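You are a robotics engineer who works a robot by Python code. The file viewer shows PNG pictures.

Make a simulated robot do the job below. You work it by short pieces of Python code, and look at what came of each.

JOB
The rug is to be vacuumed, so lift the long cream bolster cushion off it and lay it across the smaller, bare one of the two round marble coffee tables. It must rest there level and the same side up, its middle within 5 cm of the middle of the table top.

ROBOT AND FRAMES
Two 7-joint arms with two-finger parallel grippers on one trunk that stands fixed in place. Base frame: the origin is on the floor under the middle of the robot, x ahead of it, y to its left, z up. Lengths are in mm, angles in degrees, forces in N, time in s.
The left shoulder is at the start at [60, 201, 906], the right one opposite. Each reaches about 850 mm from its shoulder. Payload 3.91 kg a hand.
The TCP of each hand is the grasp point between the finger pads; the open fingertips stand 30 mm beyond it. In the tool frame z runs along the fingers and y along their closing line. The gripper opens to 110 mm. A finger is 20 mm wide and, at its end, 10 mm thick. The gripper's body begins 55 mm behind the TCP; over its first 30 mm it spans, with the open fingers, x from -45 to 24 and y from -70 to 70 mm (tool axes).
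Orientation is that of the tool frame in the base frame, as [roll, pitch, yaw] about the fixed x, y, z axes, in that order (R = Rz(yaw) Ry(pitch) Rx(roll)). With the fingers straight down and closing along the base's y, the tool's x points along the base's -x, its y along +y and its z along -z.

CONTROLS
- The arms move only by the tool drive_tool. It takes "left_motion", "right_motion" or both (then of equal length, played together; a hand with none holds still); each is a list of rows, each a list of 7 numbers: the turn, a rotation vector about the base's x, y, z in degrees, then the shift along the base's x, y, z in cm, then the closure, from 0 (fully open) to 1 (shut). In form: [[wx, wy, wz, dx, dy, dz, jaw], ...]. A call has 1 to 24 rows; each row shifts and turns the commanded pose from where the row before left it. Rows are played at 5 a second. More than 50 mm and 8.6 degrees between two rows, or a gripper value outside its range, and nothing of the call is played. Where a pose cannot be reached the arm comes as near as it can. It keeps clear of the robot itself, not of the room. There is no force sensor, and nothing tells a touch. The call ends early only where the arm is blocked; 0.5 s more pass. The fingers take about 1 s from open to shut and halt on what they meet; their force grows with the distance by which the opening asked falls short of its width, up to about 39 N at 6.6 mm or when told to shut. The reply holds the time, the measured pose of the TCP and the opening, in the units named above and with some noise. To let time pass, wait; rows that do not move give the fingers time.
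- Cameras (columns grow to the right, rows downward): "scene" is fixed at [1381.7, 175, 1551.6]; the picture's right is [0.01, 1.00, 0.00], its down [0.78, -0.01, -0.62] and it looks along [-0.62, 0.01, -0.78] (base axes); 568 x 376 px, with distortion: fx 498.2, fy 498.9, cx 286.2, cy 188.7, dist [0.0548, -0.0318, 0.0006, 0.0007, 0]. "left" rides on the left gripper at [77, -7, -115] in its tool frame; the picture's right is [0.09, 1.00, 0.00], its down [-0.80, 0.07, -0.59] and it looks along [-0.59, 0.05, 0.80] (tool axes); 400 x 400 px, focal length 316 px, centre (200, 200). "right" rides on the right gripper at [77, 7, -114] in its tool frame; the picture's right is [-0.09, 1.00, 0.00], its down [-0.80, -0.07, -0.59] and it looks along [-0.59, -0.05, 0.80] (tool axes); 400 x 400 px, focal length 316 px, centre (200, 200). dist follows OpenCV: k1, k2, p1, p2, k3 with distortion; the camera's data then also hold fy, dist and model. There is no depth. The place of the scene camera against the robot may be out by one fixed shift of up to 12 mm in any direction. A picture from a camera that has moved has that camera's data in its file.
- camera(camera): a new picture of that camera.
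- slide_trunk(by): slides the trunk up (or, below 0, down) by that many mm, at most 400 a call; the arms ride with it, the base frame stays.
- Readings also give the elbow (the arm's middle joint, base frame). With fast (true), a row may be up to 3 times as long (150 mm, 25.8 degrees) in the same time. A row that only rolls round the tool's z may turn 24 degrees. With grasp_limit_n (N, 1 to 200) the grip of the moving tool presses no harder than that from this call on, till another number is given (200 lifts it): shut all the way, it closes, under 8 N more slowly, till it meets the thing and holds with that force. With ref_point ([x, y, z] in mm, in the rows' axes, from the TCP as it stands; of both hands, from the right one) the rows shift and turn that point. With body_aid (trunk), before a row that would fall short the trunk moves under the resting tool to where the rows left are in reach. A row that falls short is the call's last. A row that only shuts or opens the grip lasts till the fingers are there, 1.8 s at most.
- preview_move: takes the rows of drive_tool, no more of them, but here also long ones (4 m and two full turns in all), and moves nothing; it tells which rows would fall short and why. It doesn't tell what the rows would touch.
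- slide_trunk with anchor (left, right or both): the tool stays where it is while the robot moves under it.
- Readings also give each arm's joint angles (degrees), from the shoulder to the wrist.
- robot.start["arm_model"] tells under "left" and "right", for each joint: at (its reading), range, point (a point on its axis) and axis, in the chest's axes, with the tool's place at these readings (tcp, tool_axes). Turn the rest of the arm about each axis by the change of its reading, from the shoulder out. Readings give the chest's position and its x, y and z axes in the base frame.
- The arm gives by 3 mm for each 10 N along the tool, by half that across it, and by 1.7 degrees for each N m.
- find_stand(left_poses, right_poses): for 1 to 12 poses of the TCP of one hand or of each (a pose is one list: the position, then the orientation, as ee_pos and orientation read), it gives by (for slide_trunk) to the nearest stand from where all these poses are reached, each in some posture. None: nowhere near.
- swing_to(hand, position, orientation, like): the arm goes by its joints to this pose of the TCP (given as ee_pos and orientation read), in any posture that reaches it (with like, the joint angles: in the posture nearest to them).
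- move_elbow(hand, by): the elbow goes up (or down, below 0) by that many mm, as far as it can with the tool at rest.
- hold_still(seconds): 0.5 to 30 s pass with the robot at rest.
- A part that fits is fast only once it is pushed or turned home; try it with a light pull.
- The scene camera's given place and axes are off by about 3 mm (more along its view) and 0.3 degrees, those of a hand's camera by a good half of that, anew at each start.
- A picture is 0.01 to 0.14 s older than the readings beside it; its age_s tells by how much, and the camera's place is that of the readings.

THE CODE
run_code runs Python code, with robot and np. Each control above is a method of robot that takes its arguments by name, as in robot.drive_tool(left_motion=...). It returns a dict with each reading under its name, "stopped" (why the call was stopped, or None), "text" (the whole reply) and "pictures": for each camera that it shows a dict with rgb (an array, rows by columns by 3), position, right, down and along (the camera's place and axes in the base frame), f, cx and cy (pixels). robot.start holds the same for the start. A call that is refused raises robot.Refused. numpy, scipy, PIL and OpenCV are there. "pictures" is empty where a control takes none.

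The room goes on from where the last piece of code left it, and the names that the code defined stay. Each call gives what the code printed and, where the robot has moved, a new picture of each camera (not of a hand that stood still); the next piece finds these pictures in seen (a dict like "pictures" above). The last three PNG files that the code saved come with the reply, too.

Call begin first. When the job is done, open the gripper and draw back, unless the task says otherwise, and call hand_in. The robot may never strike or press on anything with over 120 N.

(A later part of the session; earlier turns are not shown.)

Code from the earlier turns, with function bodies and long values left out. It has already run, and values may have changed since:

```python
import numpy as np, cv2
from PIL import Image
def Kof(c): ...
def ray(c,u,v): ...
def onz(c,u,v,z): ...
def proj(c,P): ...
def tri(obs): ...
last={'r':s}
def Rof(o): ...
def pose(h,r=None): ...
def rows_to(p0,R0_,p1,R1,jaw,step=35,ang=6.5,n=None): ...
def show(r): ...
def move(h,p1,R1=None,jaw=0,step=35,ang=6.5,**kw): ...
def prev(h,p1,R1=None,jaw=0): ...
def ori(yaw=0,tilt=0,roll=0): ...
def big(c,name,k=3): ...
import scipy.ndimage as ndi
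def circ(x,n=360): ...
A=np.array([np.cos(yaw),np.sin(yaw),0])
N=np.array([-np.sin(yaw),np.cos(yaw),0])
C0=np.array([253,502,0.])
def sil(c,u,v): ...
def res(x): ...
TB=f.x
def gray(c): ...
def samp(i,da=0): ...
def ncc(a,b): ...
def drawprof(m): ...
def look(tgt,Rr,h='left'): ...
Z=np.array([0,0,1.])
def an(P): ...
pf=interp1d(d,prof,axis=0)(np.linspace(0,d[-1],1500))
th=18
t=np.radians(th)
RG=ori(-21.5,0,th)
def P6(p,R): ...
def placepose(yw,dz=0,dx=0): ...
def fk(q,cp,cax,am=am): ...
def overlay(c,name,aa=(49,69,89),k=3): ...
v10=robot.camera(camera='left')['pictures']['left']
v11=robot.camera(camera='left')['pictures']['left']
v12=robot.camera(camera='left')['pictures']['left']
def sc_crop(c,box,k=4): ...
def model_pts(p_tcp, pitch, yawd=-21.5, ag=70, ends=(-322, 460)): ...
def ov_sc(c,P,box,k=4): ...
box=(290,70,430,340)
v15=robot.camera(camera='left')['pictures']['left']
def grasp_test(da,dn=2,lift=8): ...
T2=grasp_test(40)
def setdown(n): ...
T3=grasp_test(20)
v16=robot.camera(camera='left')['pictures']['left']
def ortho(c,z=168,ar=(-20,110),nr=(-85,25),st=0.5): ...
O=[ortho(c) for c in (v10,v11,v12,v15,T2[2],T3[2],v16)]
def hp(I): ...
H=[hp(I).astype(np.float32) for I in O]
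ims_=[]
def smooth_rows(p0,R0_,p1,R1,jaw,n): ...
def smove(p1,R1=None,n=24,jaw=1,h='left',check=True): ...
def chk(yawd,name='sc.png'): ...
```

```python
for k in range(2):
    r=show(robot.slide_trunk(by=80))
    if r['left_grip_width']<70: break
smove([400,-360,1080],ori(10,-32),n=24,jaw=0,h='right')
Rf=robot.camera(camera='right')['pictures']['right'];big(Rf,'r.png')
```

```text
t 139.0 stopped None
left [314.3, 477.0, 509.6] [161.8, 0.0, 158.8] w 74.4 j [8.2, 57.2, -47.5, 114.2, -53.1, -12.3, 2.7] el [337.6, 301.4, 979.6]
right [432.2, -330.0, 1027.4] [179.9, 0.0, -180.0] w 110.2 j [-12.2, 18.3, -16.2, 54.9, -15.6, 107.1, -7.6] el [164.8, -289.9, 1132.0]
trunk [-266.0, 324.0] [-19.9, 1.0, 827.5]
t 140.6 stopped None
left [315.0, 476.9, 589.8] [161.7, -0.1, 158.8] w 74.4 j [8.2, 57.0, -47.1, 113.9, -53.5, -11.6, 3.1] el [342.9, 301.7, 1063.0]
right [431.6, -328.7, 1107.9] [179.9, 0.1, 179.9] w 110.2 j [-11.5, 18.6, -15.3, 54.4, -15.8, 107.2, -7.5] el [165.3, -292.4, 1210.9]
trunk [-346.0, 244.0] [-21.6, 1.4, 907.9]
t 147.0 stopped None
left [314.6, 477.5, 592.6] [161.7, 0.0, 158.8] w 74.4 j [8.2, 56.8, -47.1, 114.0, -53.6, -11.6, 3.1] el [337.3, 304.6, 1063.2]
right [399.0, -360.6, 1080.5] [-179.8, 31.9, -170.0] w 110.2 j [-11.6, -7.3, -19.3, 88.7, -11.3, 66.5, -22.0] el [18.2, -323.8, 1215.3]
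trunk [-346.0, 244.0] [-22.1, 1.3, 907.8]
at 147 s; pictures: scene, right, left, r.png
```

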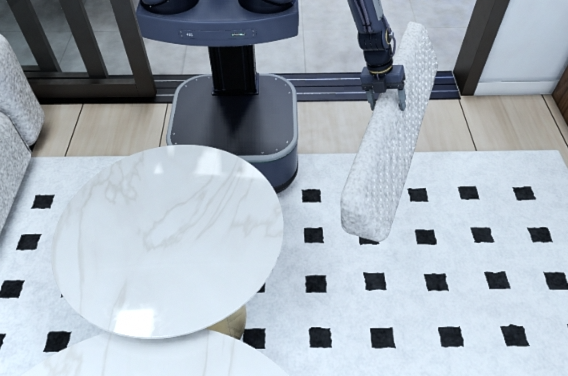

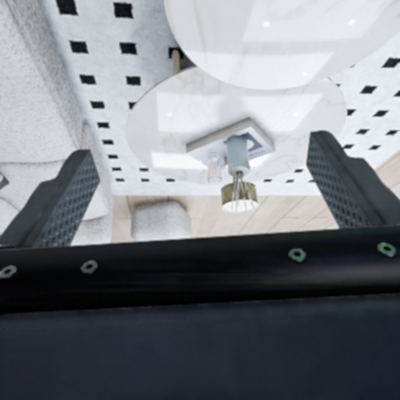

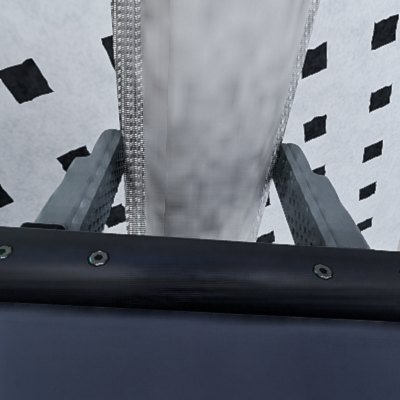

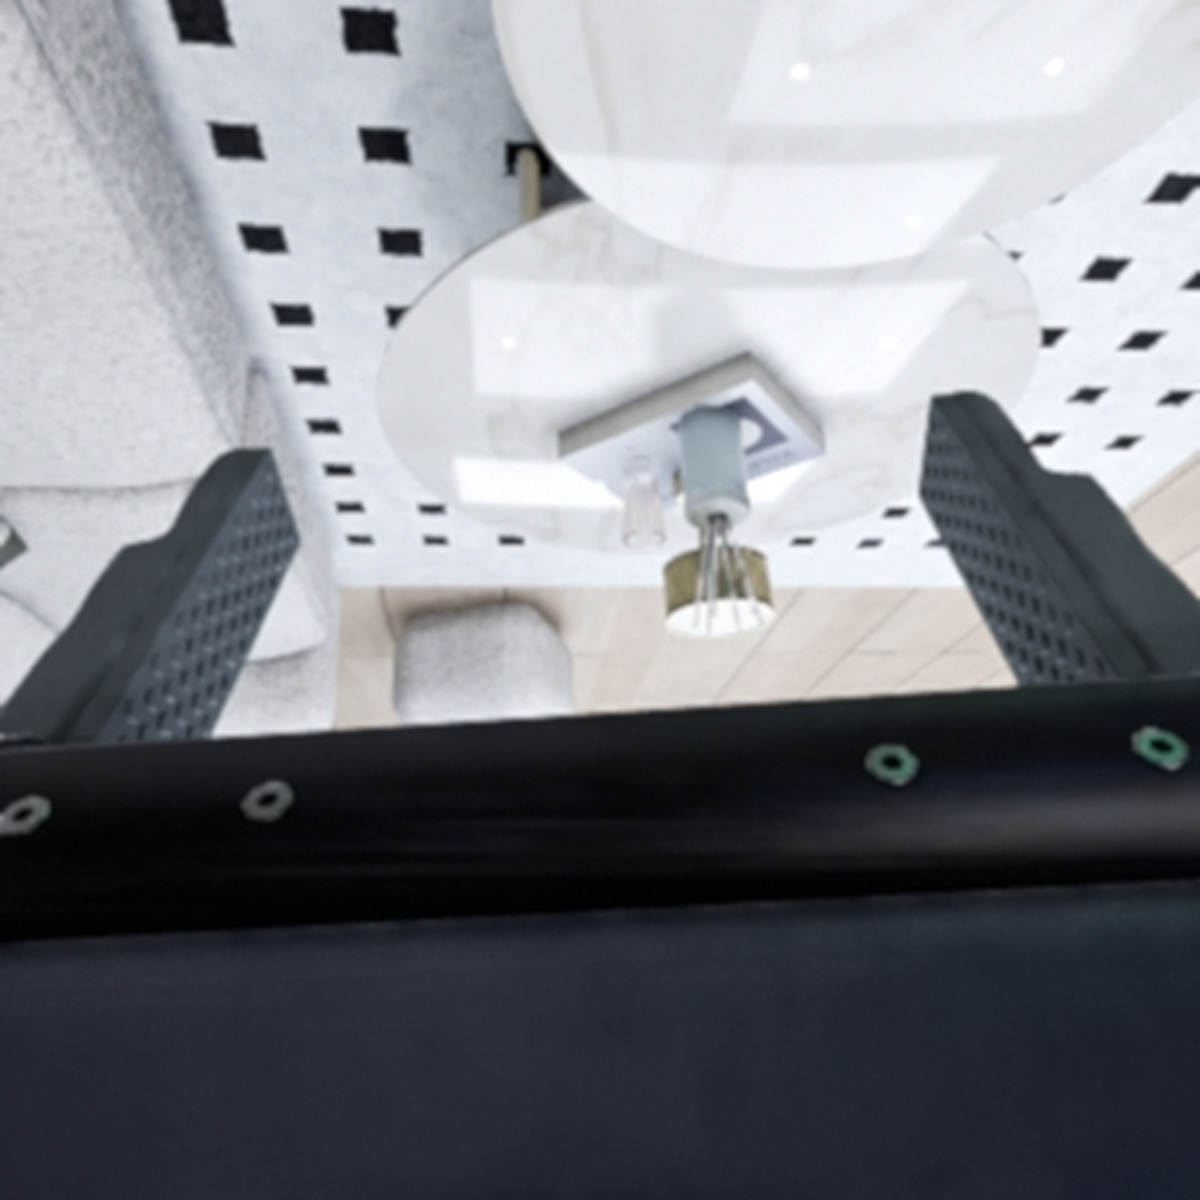

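```python
def AN(yw):
    y=np.radians(yw);return np.array([np.cos(y),np.sin(y),0]),np.array([-np.sin(y),np.cos(y),0])
YF=-100
Af,Nf=AN(YF)
PF=np.array([TB[0],TB[1],TB[2]+133])+9*Af-37*Nf
print(PF)
WP=[([390,480,780],-21.5),([500,370,780],-55),([590,150,780],-85),(PF+[-10,0,100],YF),(PF,YF)]
p0,R0_=pose('left');rows=[]
for p,yw in WP:
    R1_=ori(yw,0,th);rows+=rows_to(p0,R0_,p,R1_,1,n=4);p0,R0_=np.array(p,float),R1_
tx=robot.preview_move(left_motion=rows)['text'];print(tx)
if 'every row is in reach' in tx:
    smove(WP[0][0],ori(WP[0][1],0,th))
    c=chk(-21.5)
```

```text
[ 648.27728772 -101.94711564  660.57882463]
every row is in reach
t 152.6 stopped None
left [389.2, 480.5, 775.6] [162.4, 0.2, 158.1] w 74.3 j [22.1, 22.3, -9.5, 103.7, -42.3, 37.5, -22.7] el [180.6, 351.8, 1178.1]
right [398.8, -360.3, 1081.0] [-179.8, 31.9, -169.9] w 110.2 j [-11.7, -7.2, -19.1, 88.1, -11.3, 67.1, -21.9] el [16.0, -325.1, 1213.7]
trunk [-346.0, 244.0] [-22.8, 1.2, 905.6]
at 153 s; pictures: scene, left, sc.png
```

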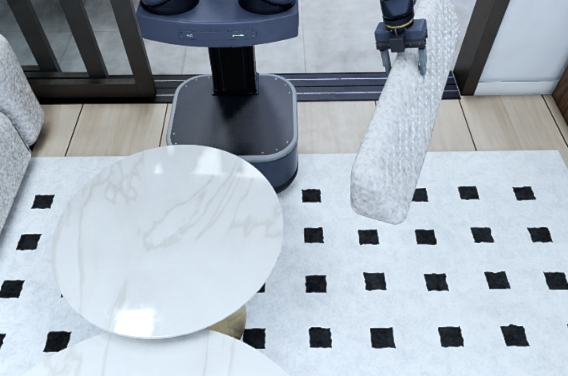

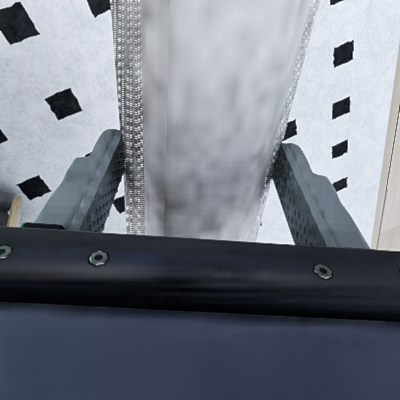

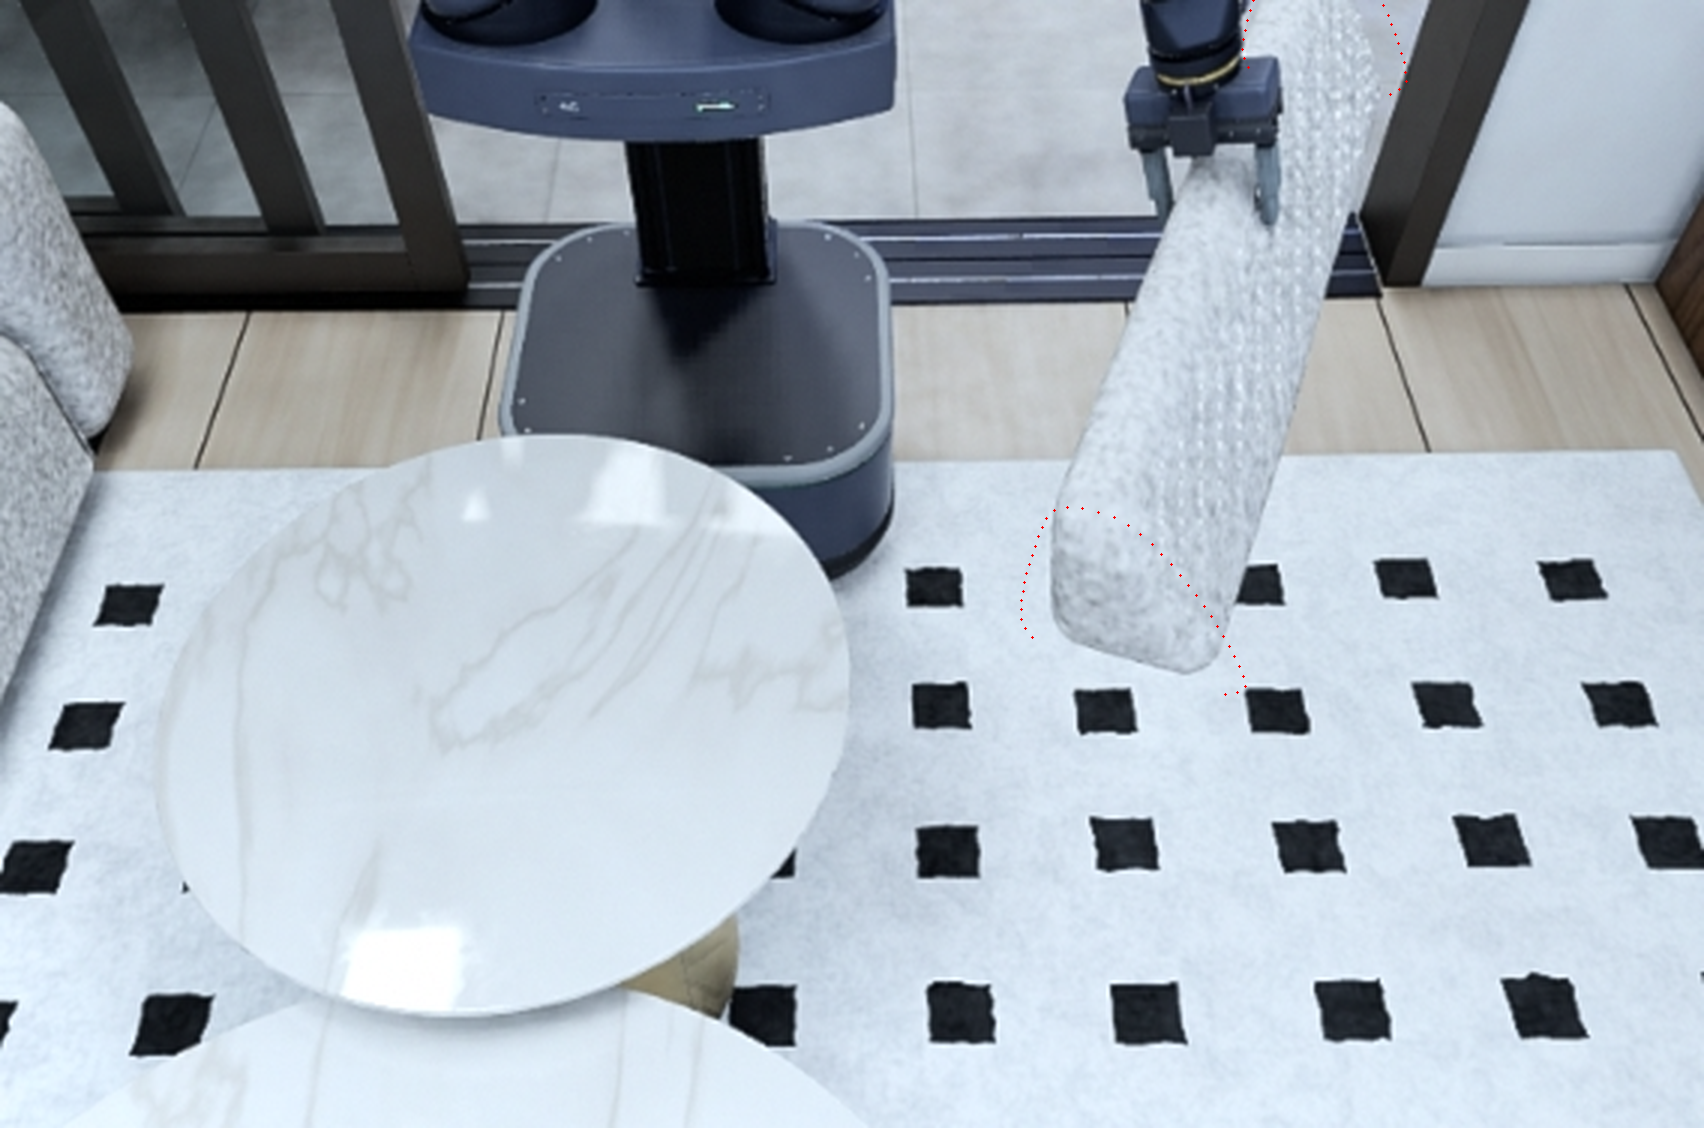

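```python
r=smove([445,425,780],ori(-38,0,th),n=20)
if r and r['left_grip_width']>72: r=smove(WP[1][0],ori(WP[1][1],0,th),n=20)
c=chk(-55)
```

```text
t 158.3 stopped None
left [445.8, 425.5, 782.6] [162.0, -0.6, 142.4] w 74.3 j [17.1, 26.0, -4.7, 100.7, -44.0, 39.0, -28.9] el [205.3, 347.8, 1173.0]
right [398.9, -360.4, 1080.9] [-179.8, 31.9, -170.0] w 110.2 j [-11.7, -7.2, -19.1, 88.1, -11.3, 67.1, -21.9] el [16.0, -325.1, 1213.7]
trunk [-346.0, 244.0] [-22.6, 1.0, 905.6]
t 163.2 stopped None
left [499.3, 368.4, 781.3] [161.9, 0.0, 124.8] w 74.3 j [14.9, 31.1, 1.2, 96.1, -43.7, 39.0, -40.3] el [227.8, 342.9, 1158.4]
right [398.9, -360.6, 1080.9] [-179.8, 31.9, -170.0] w 110.2 j [-11.7, -7.3, -19.1, 88.1, -11.3, 67.1, -21.9] el [17.3, -323.8, 1213.8]
trunk [-346.0, 244.0] [-22.5, 0.9, 905.6]
at 163 s; pictures: scene, left, sc.png
```

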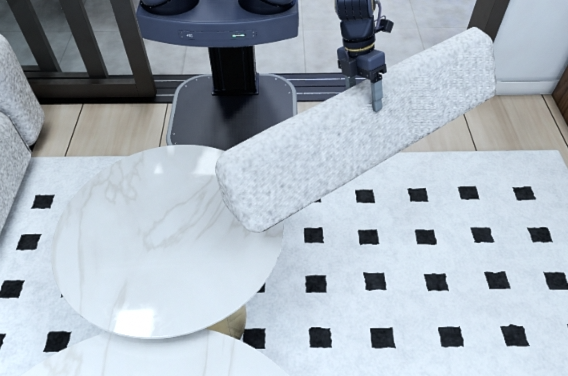

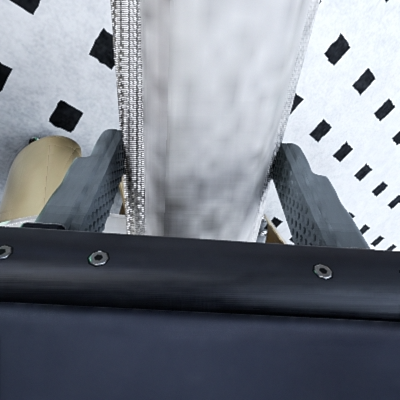

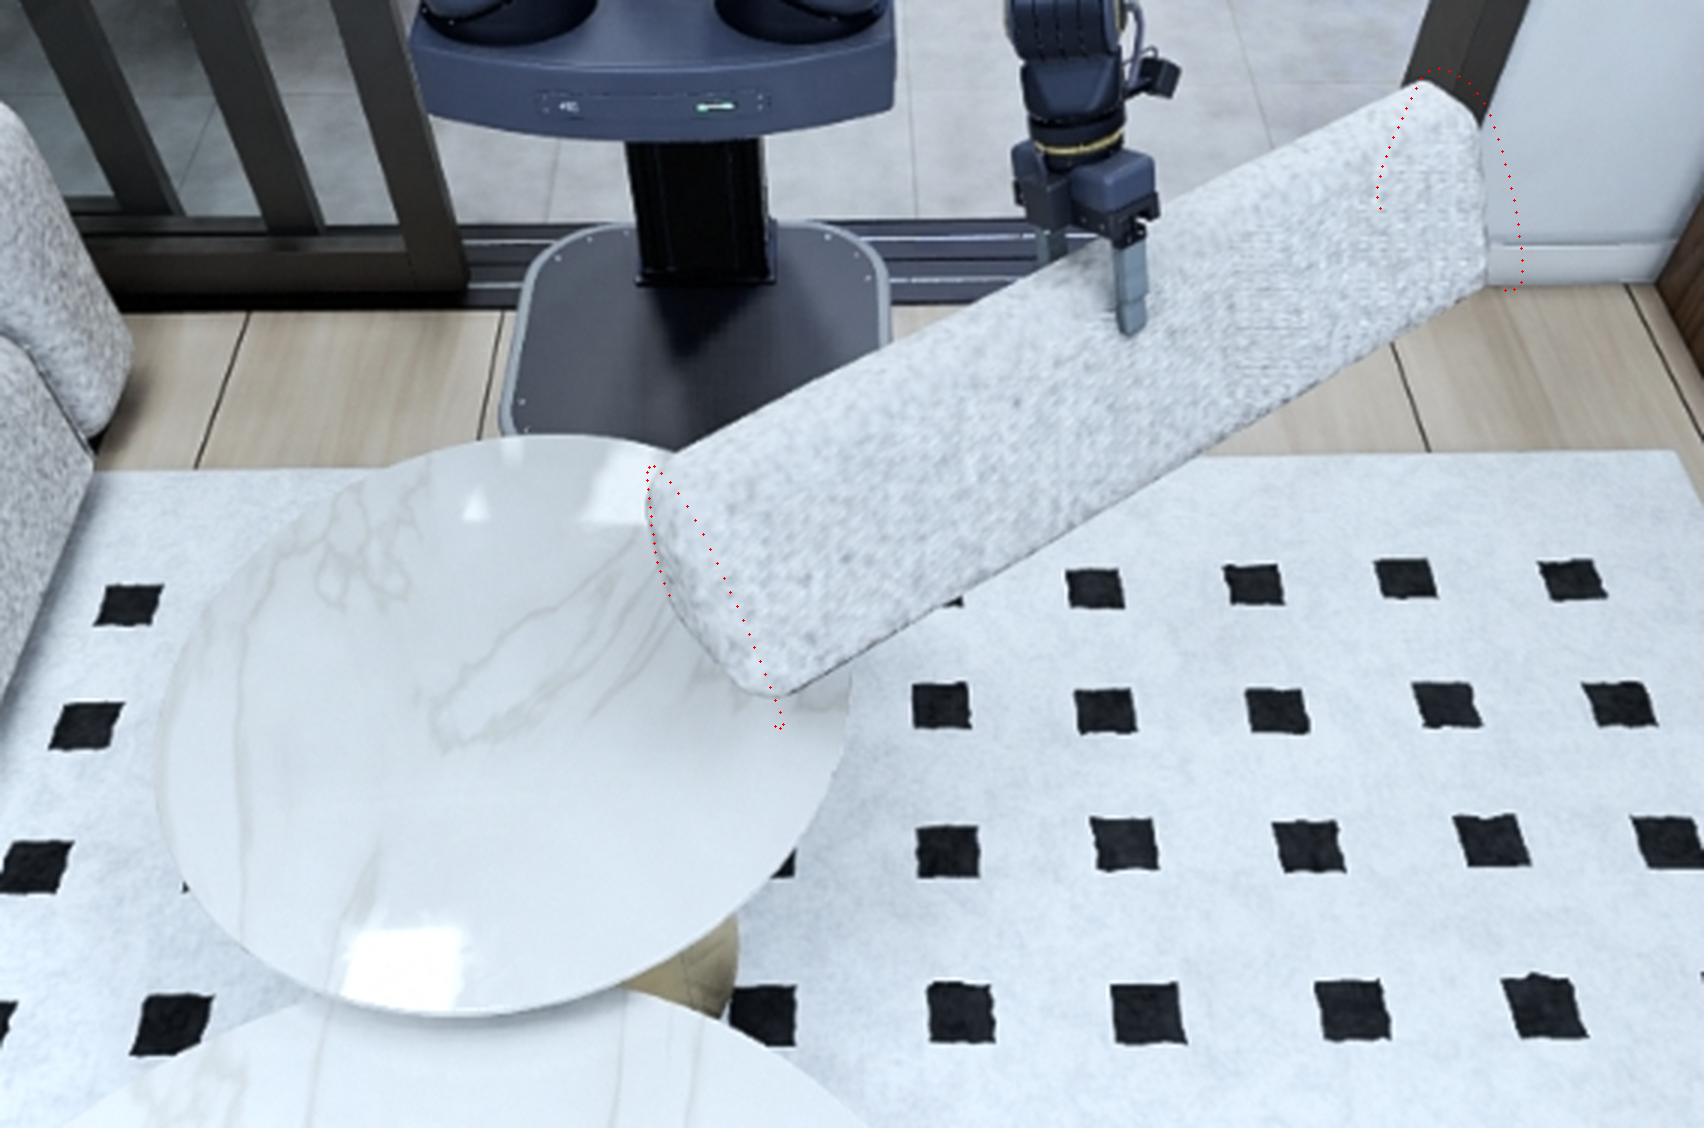

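```python
for p,yw in (([545,260,780],-70),([590,150,780],-85),([615,25,770],-93),(PF+[-6,0,85],YF)):
    r=smove(p,ori(yw,0,th),n=20)
    if not r or r['left_grip_width']<72 or r['stopped']: break
c=chk(yw)
```

```text
t 168.8 stopped None
left [545.1, 260.1, 779.6] [162.1, 0.2, 110.3] w 74.3 j [7.6, 38.6, 7.9, 91.3, -46.9, 42.3, -41.3] el [270.8, 316.9, 1141.0]
right [398.9, -361.4, 1080.3] [-179.8, 31.9, -170.0] w 110.2 j [-11.7, -7.3, -19.1, 88.2, -11.3, 67.0, -21.9] el [16.8, -323.8, 1211.7]
trunk [-346.0, 244.0] [-22.3, 0.7, 906.1]
t 173.7 stopped None
left [591.0, 150.6, 779.3] [161.7, -0.2, 95.0] w 74.3 j [-0.5, 48.5, 12.7, 80.6, -47.5, 46.8, -48.2] el [311.3, 276.1, 1113.5]
right [398.9, -361.8, 1080.2] [-179.9, 31.9, -170.0] w 110.2 j [-11.7, -7.4, -19.1, 88.3, -11.3, 67.1, -21.9] el [16.8, -323.8, 1211.7]
trunk [-346.0, 244.0] [-22.8, 0.1, 906.2]
t 178.6 stopped None
left [615.2, 24.2, 771.0] [162.2, 0.2, 86.7] w 74.3 j [-11.1, 60.8, 15.1, 66.4, -47.1, 52.5, -49.4] el [350.8, 205.7, 1074.6]
right [400.0, -360.9, 1080.6] [-179.9, 31.9, -170.0] w 110.2 j [-11.7, -7.4, -19.1, 88.3, -11.3, 67.1, -21.9] el [18.3, -323.7, 1214.5]
trunk [-346.0, 244.0] [-22.7, -0.3, 906.2]
t 184.2 stopped None
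left [642.8, -100.6, 743.5] [161.7, -0.1, 80.2] w 74.4 j [-22.0, 80.2, 17.3, 38.1, -45.8, 61.1, -56.3] el [372.8, 104.4, 997.8]
right [400.0, -361.2, 1080.5] [-179.9, 31.9, -170.0] w 110.2 j [-11.7, -7.4, -19.0, 88.3, -11.4, 67.1, -21.8] el [18.3, -323.7, 1214.5]
trunk [-346.0, 244.0] [-20.8, -1.4, 904.8]
at 184 s; pictures: scene, left, sc.png
```

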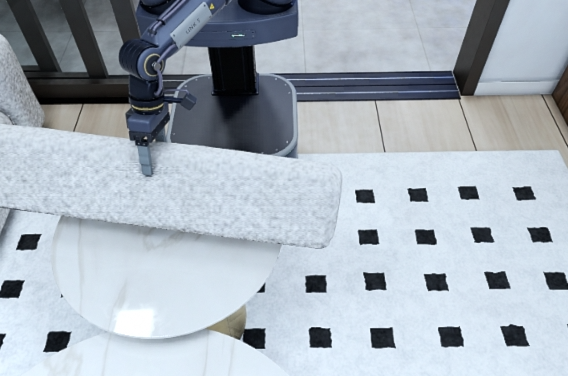

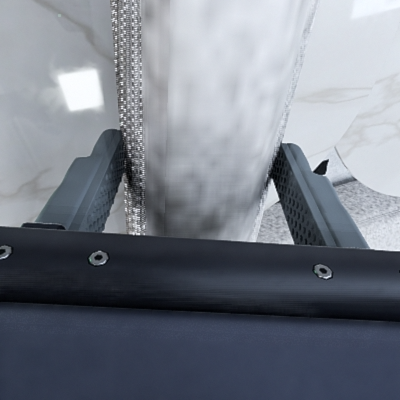

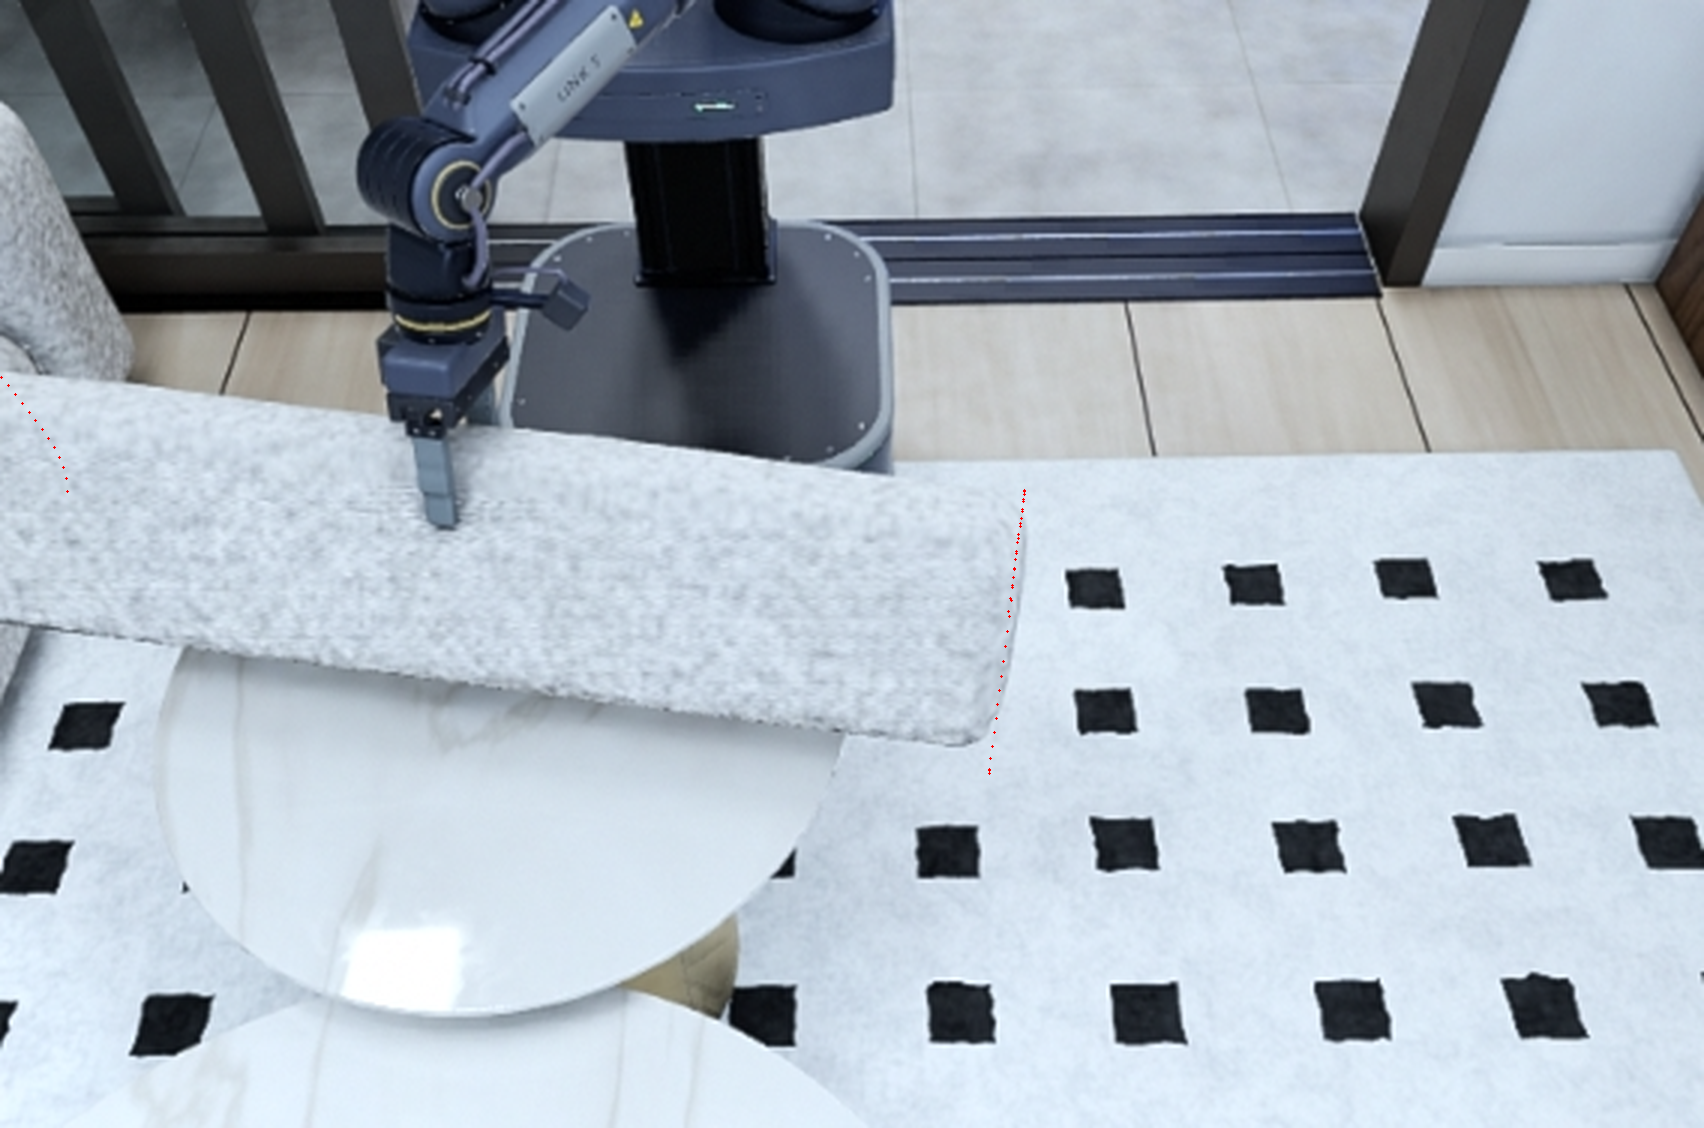

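```python
smove([470,-400,1080],ori(0,0),n=20,jaw=0,h='right')
r=smove(PF+[0,0,18],ori(YF,0,th),n=18)
def ov_cam(c,Ps,name,k=3):
    im=cv2.resize(c['rgb'],None,fx=k,fy=k,interpolation=cv2.INTER_CUBIC).copy()
    for P,col in Ps:
        for u,v in proj(c,P):
            if abs(u)<2000 and abs(v)<2000: cv2.circle(im,(int(u*k),int(v*k)),2,col,-1)
    Image.fromarray(im).save(name)
Rg=robot.camera(camera='right')['pictures']['right']
ov_cam(Rg,[(model_pts(pose('left')[0],0,yawd=YF,ag=81),(255,0,0)),(circ(TB,90),(0,0,255))],'r.png')
c=chk(YF)
```

```text
t 189.9 stopped None
left [642.9, -100.7, 743.5] [161.7, -0.1, 80.2] w 74.4 j [-22.0, 80.1, 17.3, 38.3, -45.8, 61.0, -56.2] el [369.6, 103.8, 1001.3]
right [469.6, -398.4, 1081.2] [179.9, 0.0, -179.7] w 110.2 j [-2.5, 27.6, -21.5, 42.0, -10.2, 107.3, -19.7] el [221.4, -298.1, 1185.6]
trunk [-346.0, 244.0] [-21.3, -0.5, 904.5]
t 194.5 stopped None
left [646.6, -101.5, 679.1] [162.2, -0.1, 79.7] w 74.4 j [-20.5, 86.8, 16.1, 35.8, -46.3, 56.3, -56.7] el [378.2, 96.2, 958.1]
right [469.6, -398.4, 1081.2] [179.9, 0.0, -179.7] w 110.2 j [-2.5, 27.6, -21.5, 42.0, -10.2, 107.3, -19.7] el [221.4, -298.1, 1185.6]
trunk [-346.0, 244.0] [-21.2, -0.5, 904.5]
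at 194 s; pictures: scene, right, left, r.png, sc.png
```

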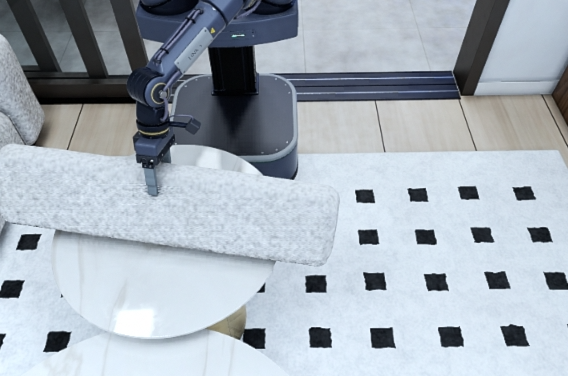

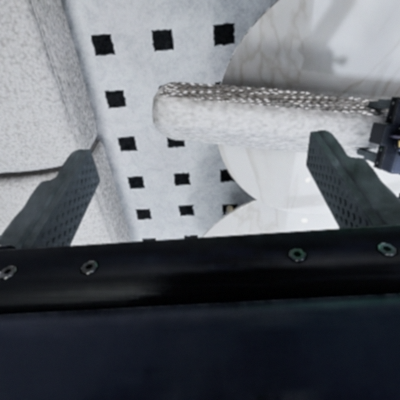

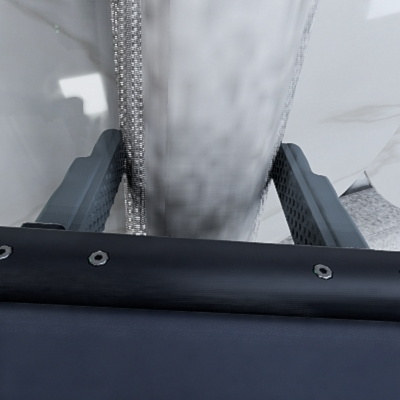

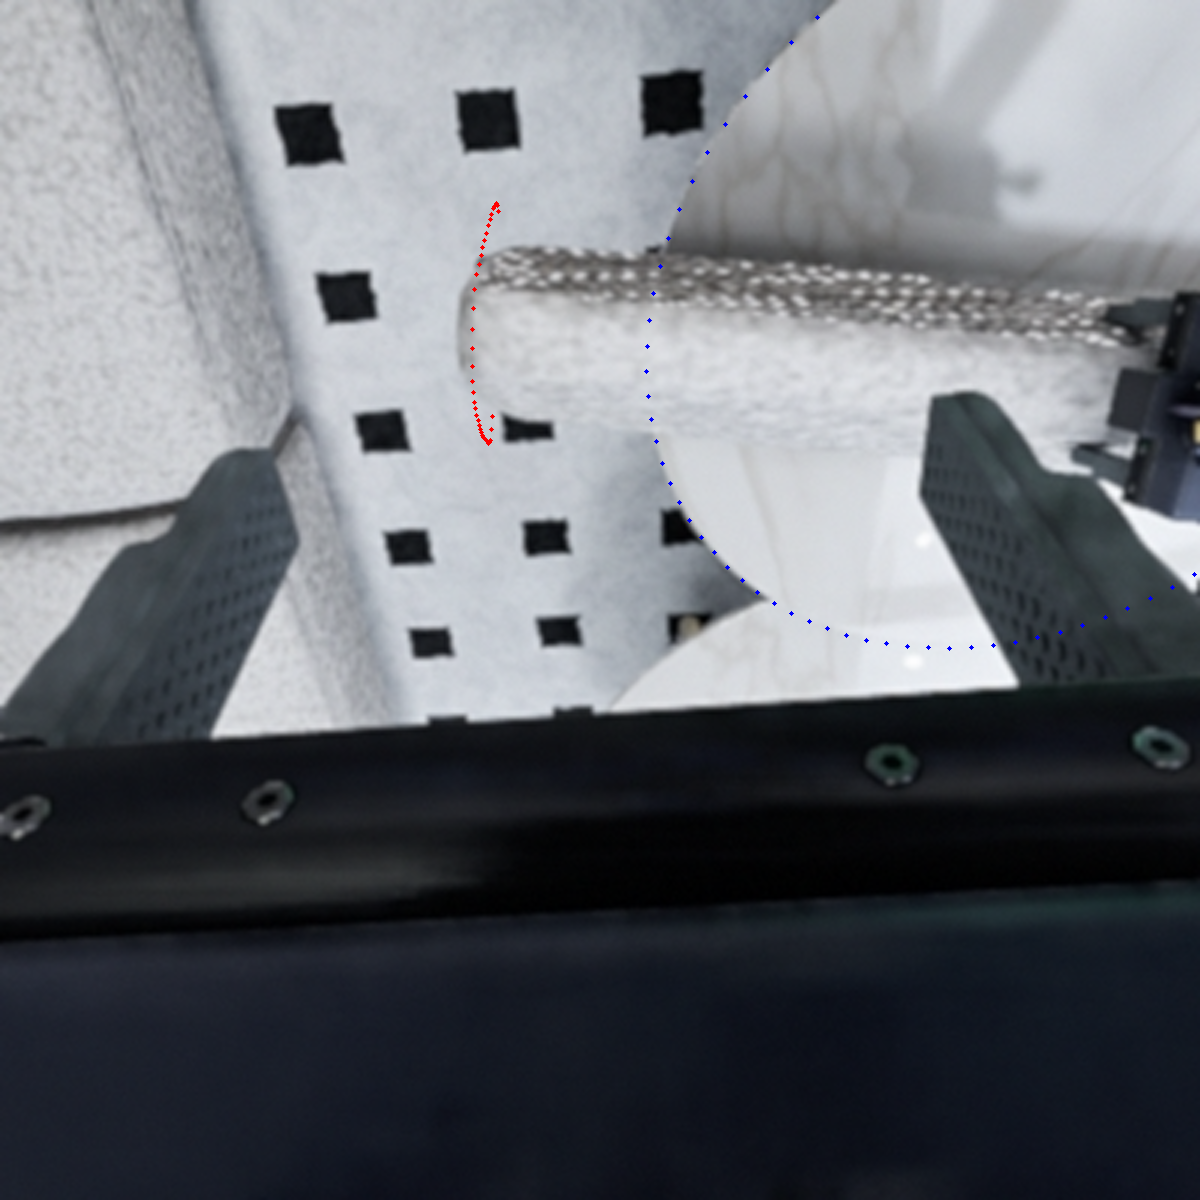

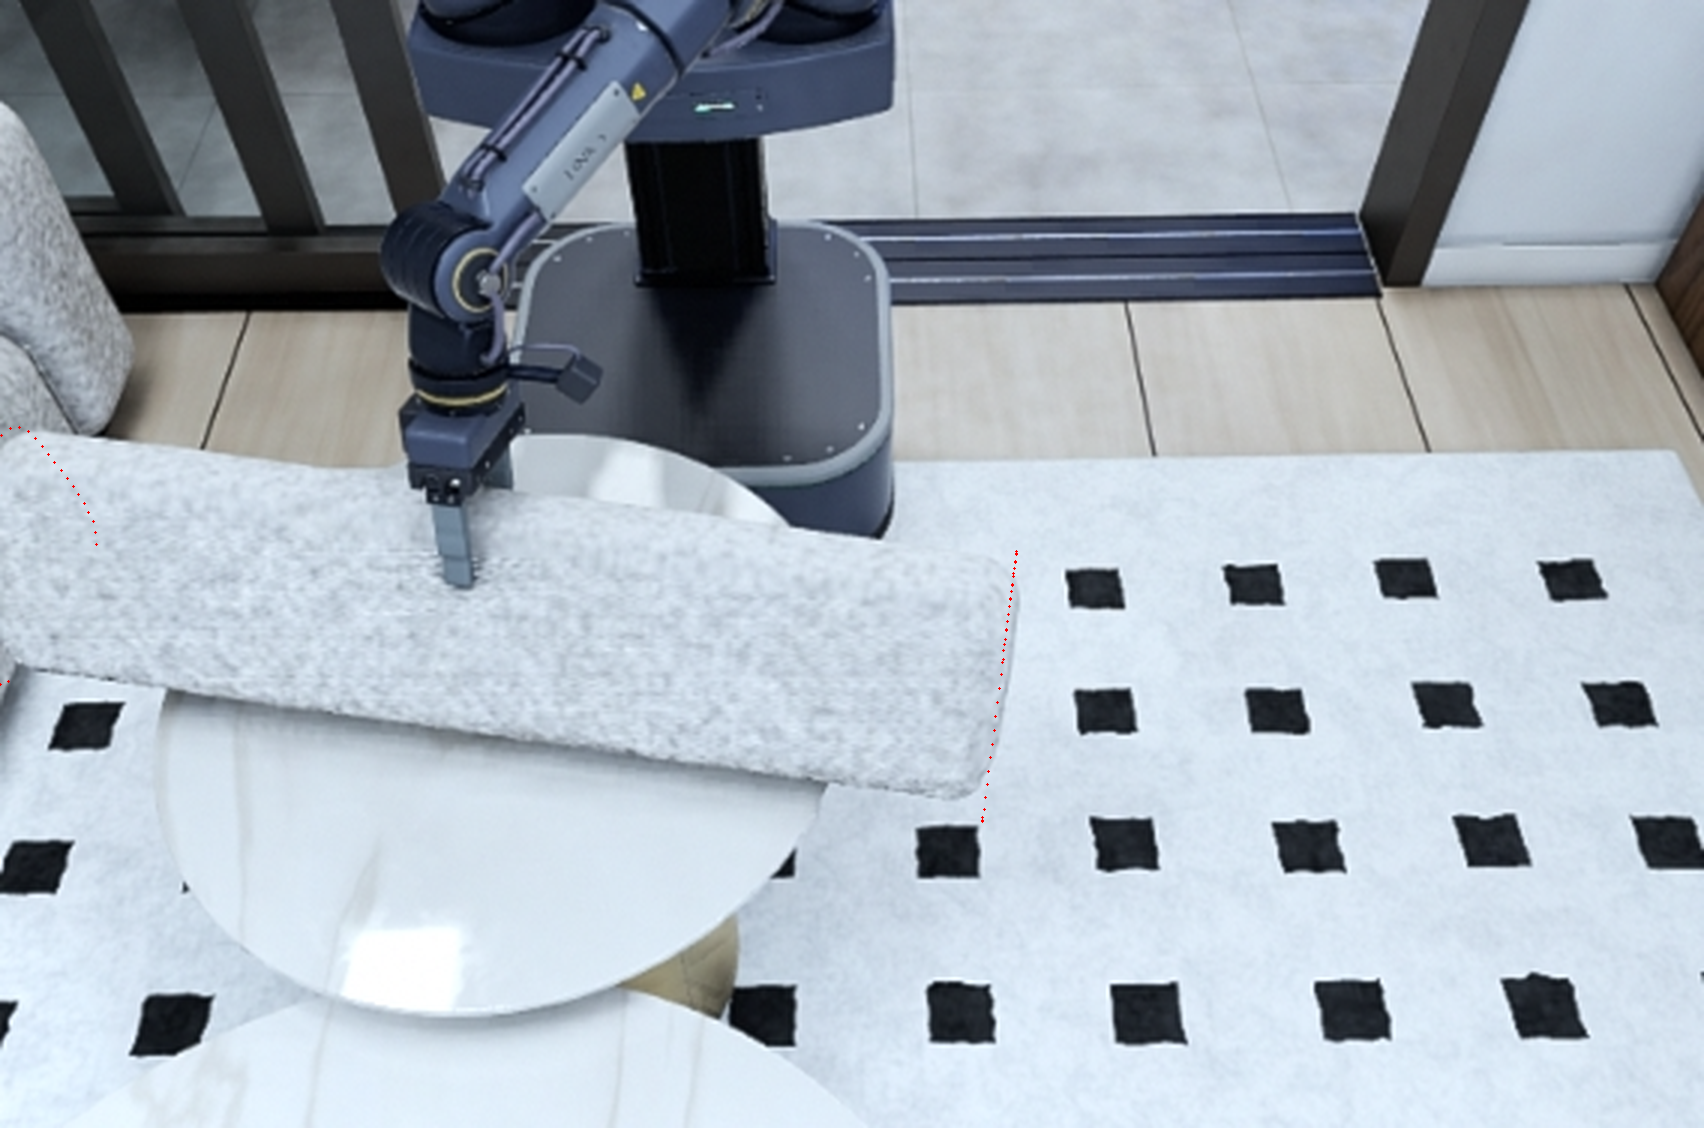

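```python
def g8(c): return ndi.gaussian_filter(cv2.cvtColor(c['rgb'],cv2.COLOR_RGB2GRAY).astype(float),1)[10:225,120:275]
base=robot.camera(camera='left')['pictures']['left'];seq=[base]
z0=pose('left')[0][2]
for k in range(5):
    robot.drive_tool(left_motion=[[0,0,0,0,0,-0.2,1]]*2)
    r=robot.hold_still(seconds=0.5);last['r']=r
    c=robot.camera(camera='left')['pictures']['left'];seq.append(c)
    print(round(z0-4*(k+1),1),r['left_ee_pos'],r['left_orientation'],r['left_grip_width'],round(np.std(g8(c)-g8(seq[-2])),1))
    if r['left_ee_pos'][2]-(z0-4*(k+1))>4: break
Image.fromarray(np.hstack([c['rgb'][:240,80:320] for c in seq])).resize((len(seq)*330,330),Image.LANCZOS).save('m.png')
```

```text
675.1 [646.1, -101.6, 675.3] [162.2, -0.1, 79.7] 74.4 3.7
671.1 [647.3, -102.9, 670.3] [162.2, -0.1, 79.7] 74.4 2.0
667.1 [646.3, -103.4, 667.2] [162.2, -0.1, 79.7] 74.4 2.0
663.1 [646.7, -103.1, 663.0] [162.2, -0.1, 79.7] 74.4 4.2
659.1 [645.5, -102.0, 659.0] [162.2, -0.2, 79.7] 74.4 4.5
at 201 s; pictures: scene, left, m.png
```

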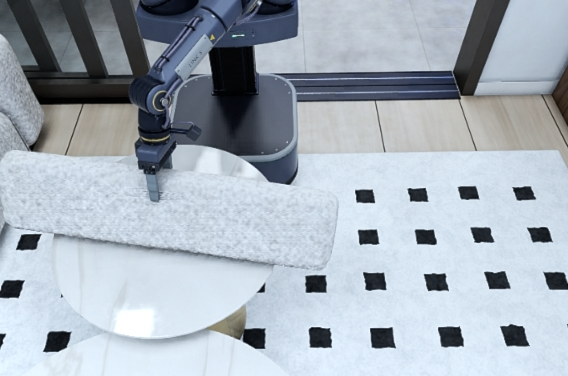

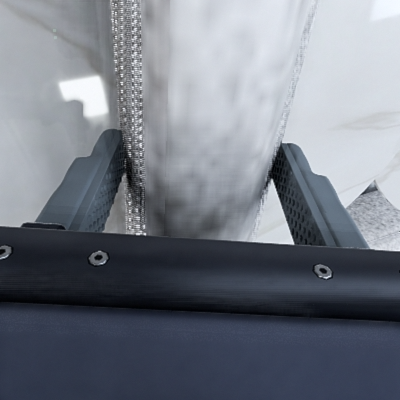

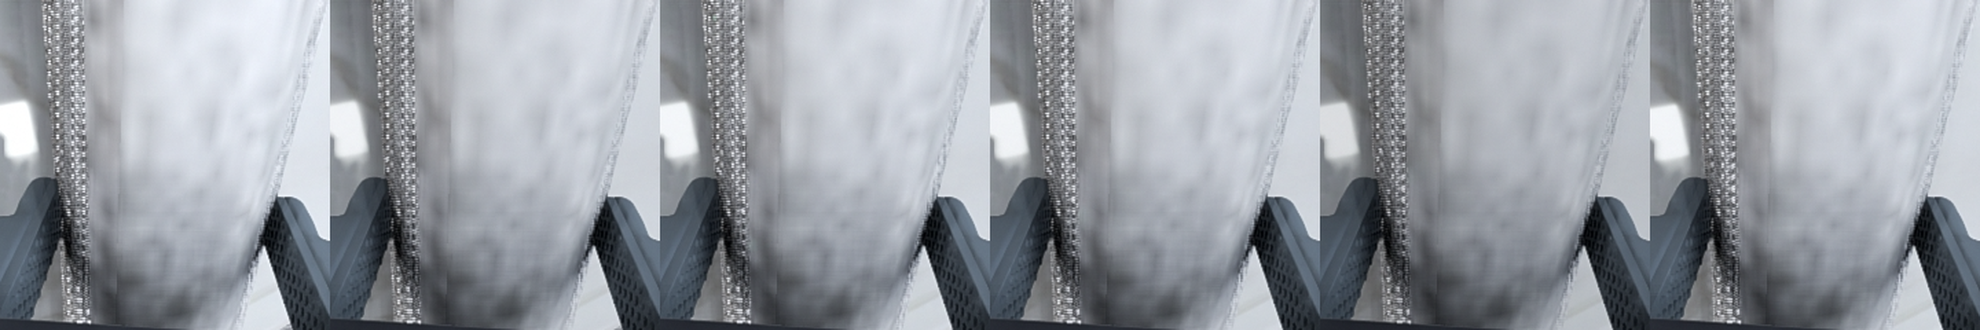

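```python
seq=[seq[-1]];z0=659.1
for k in range(5):
    robot.drive_tool(left_motion=[[0,0,0,0,0,-0.15,1]]*2)
    r=robot.hold_still(seconds=0.5);last['r']=r
    c=robot.camera(camera='left')['pictures']['left'];seq.append(c)
    print(round(z0-3*(k+1),1),r['left_ee_pos'],r['left_orientation'],r['left_grip_width'],round(np.std(g8(c)-g8(seq[-2])),1))
    if r['left_ee_pos'][2]-(z0-3*(k+1))>2.5 or abs(r['left_orientation'][0]-162.2)>0.6: break
Image.fromarray(np.hstack([c['rgb'][:240,80:320] for c in seq])).resize((len(seq)*330,330),Image.LANCZOS).save('m.png')
```

```text
656.1 [647.3, -102.0, 658.4] [161.9, -0.1, 79.9] 74.1 6.3
653.1 [647.1, -102.9, 657.3] [161.6, -0.3, 80.0] 74.2 5.5
at 203 s; pictures: scene, m.png
```

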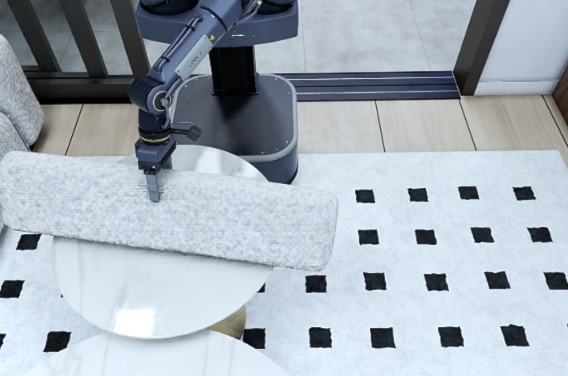

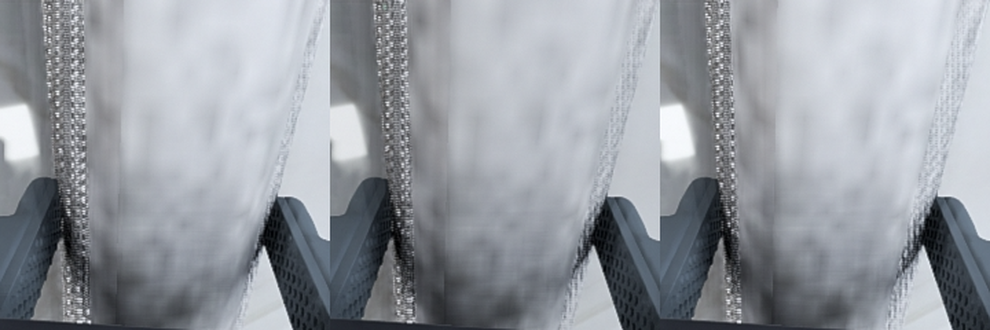

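```python
robot.drive_tool(left_motion=[[0,0,0,0,0,0.15,1]]*2)
robot.drive_tool(left_motion=[[0,0,0,0,0,0,j] for j in (0.34,0.3,0.26,0.22,0.18,0.14,0.1,0.05,0,0)])
r=show(robot.hold_still(seconds=1.5))
va=robot.camera(camera='left')['pictures']['left']
UPf=-np.sin(t)*Nf+np.cos(t)*Z
smove(pose('left')[0]+UPf*120,None,n=20,jaw=0)
vb=robot.camera(camera='left')['pictures']['left']
Image.fromarray(np.hstack([v['rgb'][:260] for v in (va,vb)])).resize((1600,520),Image.LANCZOS).save('m.png')
```

```text
t 207.6 stopped None
left [645.2, -102.4, 658.0] [162.1, -0.1, 79.9] w 110.0 j [-20.0, 89.2, 16.3, 34.7, -47.3, 55.0, -56.5] el [378.6, 95.0, 945.0]
right [469.3, -398.4, 1081.3] [179.9, 0.0, -179.7] w 110.2 j [-2.5, 27.7, -21.5, 42.0, -10.2, 107.3, -19.8] el [221.4, -298.1, 1185.6]
trunk [-346.0, 244.0] [-21.4, -0.1, 905.8]
t 213.3 stopped None
left [610.6, -96.6, 770.7] [162.1, -0.1, 79.9] w 110.0 j [-21.9, 71.9, 17.7, 50.9, -46.7, 59.4, -51.3] el [358.8, 125.6, 1041.4]
right [469.3, -398.4, 1081.2] [179.9, 0.0, -179.7] w 110.2 j [-2.4, 27.9, -21.5, 41.4, -10.2, 107.7, -19.8] el [218.9, -296.8, 1184.2]
trunk [-346.0, 244.0] [-21.8, -1.4, 903.8]
at 213 s; pictures: scene, left, m.png
```

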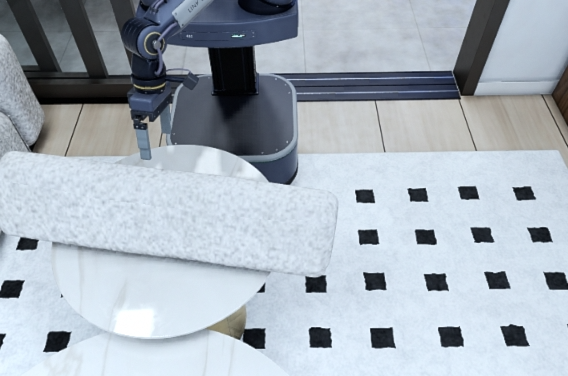

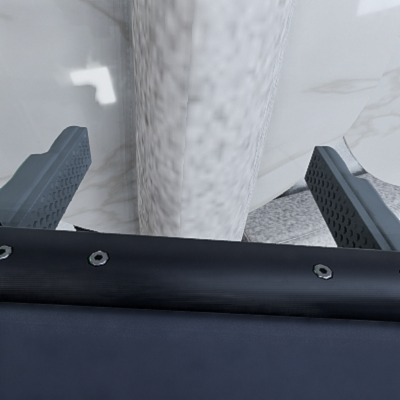

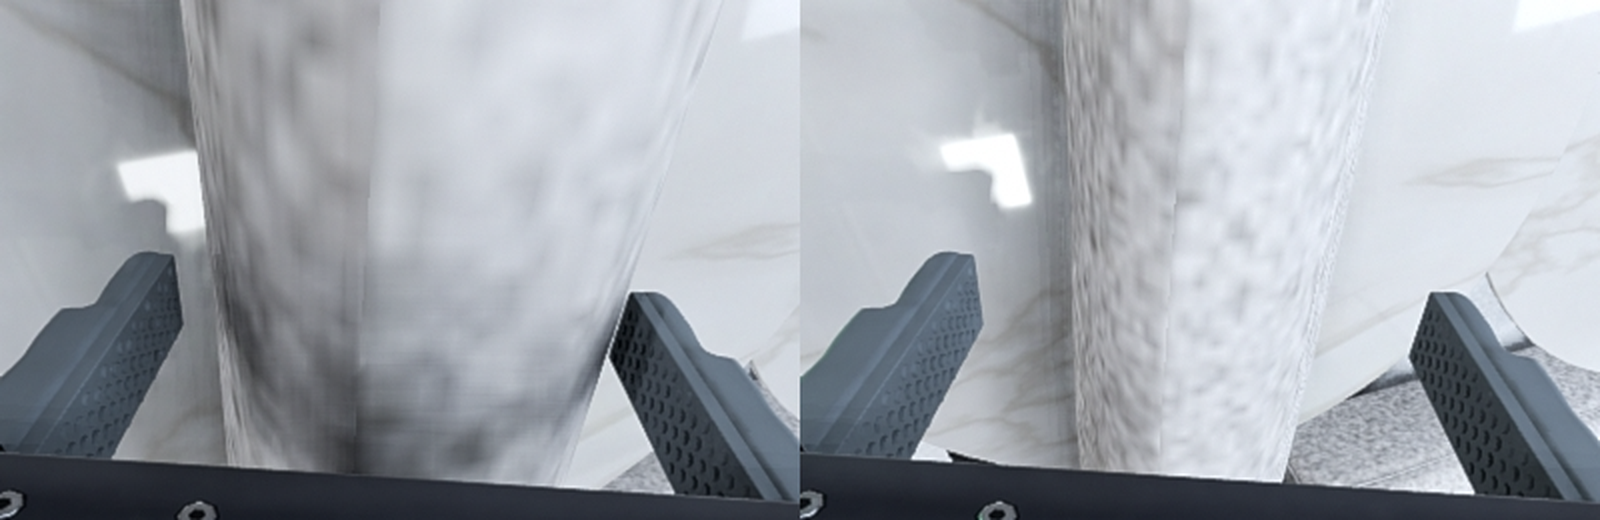

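```python
smove([540,20,900],ori(-60,0,8),n=20,jaw=0)
smove([450,230,960],ori(0,0,0),n=20,jaw=0)
a=robot.camera(camera='scene')['pictures']['scene']
show(robot.hold_still(seconds=5))
cs={k:robot.camera(camera=k)['pictures'][k] for k in ('scene','left','right')}
print('scene change',np.abs(ndi.gaussian_filter(a['rgb'].astype(float).mean(2),1)-ndi.gaussian_filter(cs['scene']['rgb'].astype(float).mean(2),1))[140:290,0:345].max())
cen=np.array([TB[0],TB[1],TB[2]-12])
Pm=np.vstack([cen+a_*Af+(pf[::30,0:1]-2)*Nf+pf[::30,1:2]*Z for a_ in (-391,391)])
Pl=np.vstack([cen+np.linspace(-391,391,40)[:,None]*Af+(n_-2)*Nf+z_*Z for n_,z_ in ((-82,40),(86,30),(-58,167))])
for k,nm in (('scene','sc.png'),('left','l.png'),('right','r.png')):
    ov_cam(cs[k],[(Pm,(255,0,0)),(Pl,(0,170,0)),(circ(TB,90),(0,0,255))],nm)
```

```text
t 218.3 stopped None
left [539.0, 20.0, 899.6] [172.0, 0.0, 119.6] w 110.0 j [-20.7, 48.6, 12.4, 64.2, -33.7, 77.9, -21.7] el [296.0, 195.1, 1139.8]
right [469.3, -398.2, 1081.3] [179.9, 0.0, -179.7] w 110.2 j [-2.4, 27.9, -21.5, 41.4, -10.1, 107.7, -19.8] el [218.9, -296.8, 1184.2]
trunk [-346.0, 244.0] [-22.0, -1.1, 903.8]
t 223.9 stopped None
left [449.5, 229.7, 959.5] [-179.9, -0.1, -179.6] w 110.0 j [-8.2, 20.7, -0.4, 82.6, -19.6, 81.6, 12.2] el [179.1, 291.2, 1200.8]
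right [469.2, -397.0, 1081.5] [179.9, 0.0, -179.7] w 110.2 j [-2.3, 28.0, -21.5, 41.3, -10.1, 107.7, -19.8] el [219.7, -298.9, 1182.9]
trunk [-346.0, 244.0] [-21.8, 0.3, 903.5]
t 228.9 stopped None
left [449.5, 229.7, 959.5] [-179.9, -0.1, -179.6] w 110.0 j [-8.2, 20.7, -0.4, 82.6, -19.6, 81.6, 12.2] el [179.1, 291.2, 1200.8]
right [469.2, -397.0, 1081.5] [179.9, 0.0, -179.7] w 110.2 j [-2.3, 28.0, -21.5, 41.3, -10.1, 107.7, -19.8] el [219.7, -298.9, 1182.9]
trunk [-346.0, 244.0] [-21.8, 0.3, 903.5]
scene change 1.4579612422714376
at 229 s; pictures: scene, left, sc.png, l.png, r.png
```

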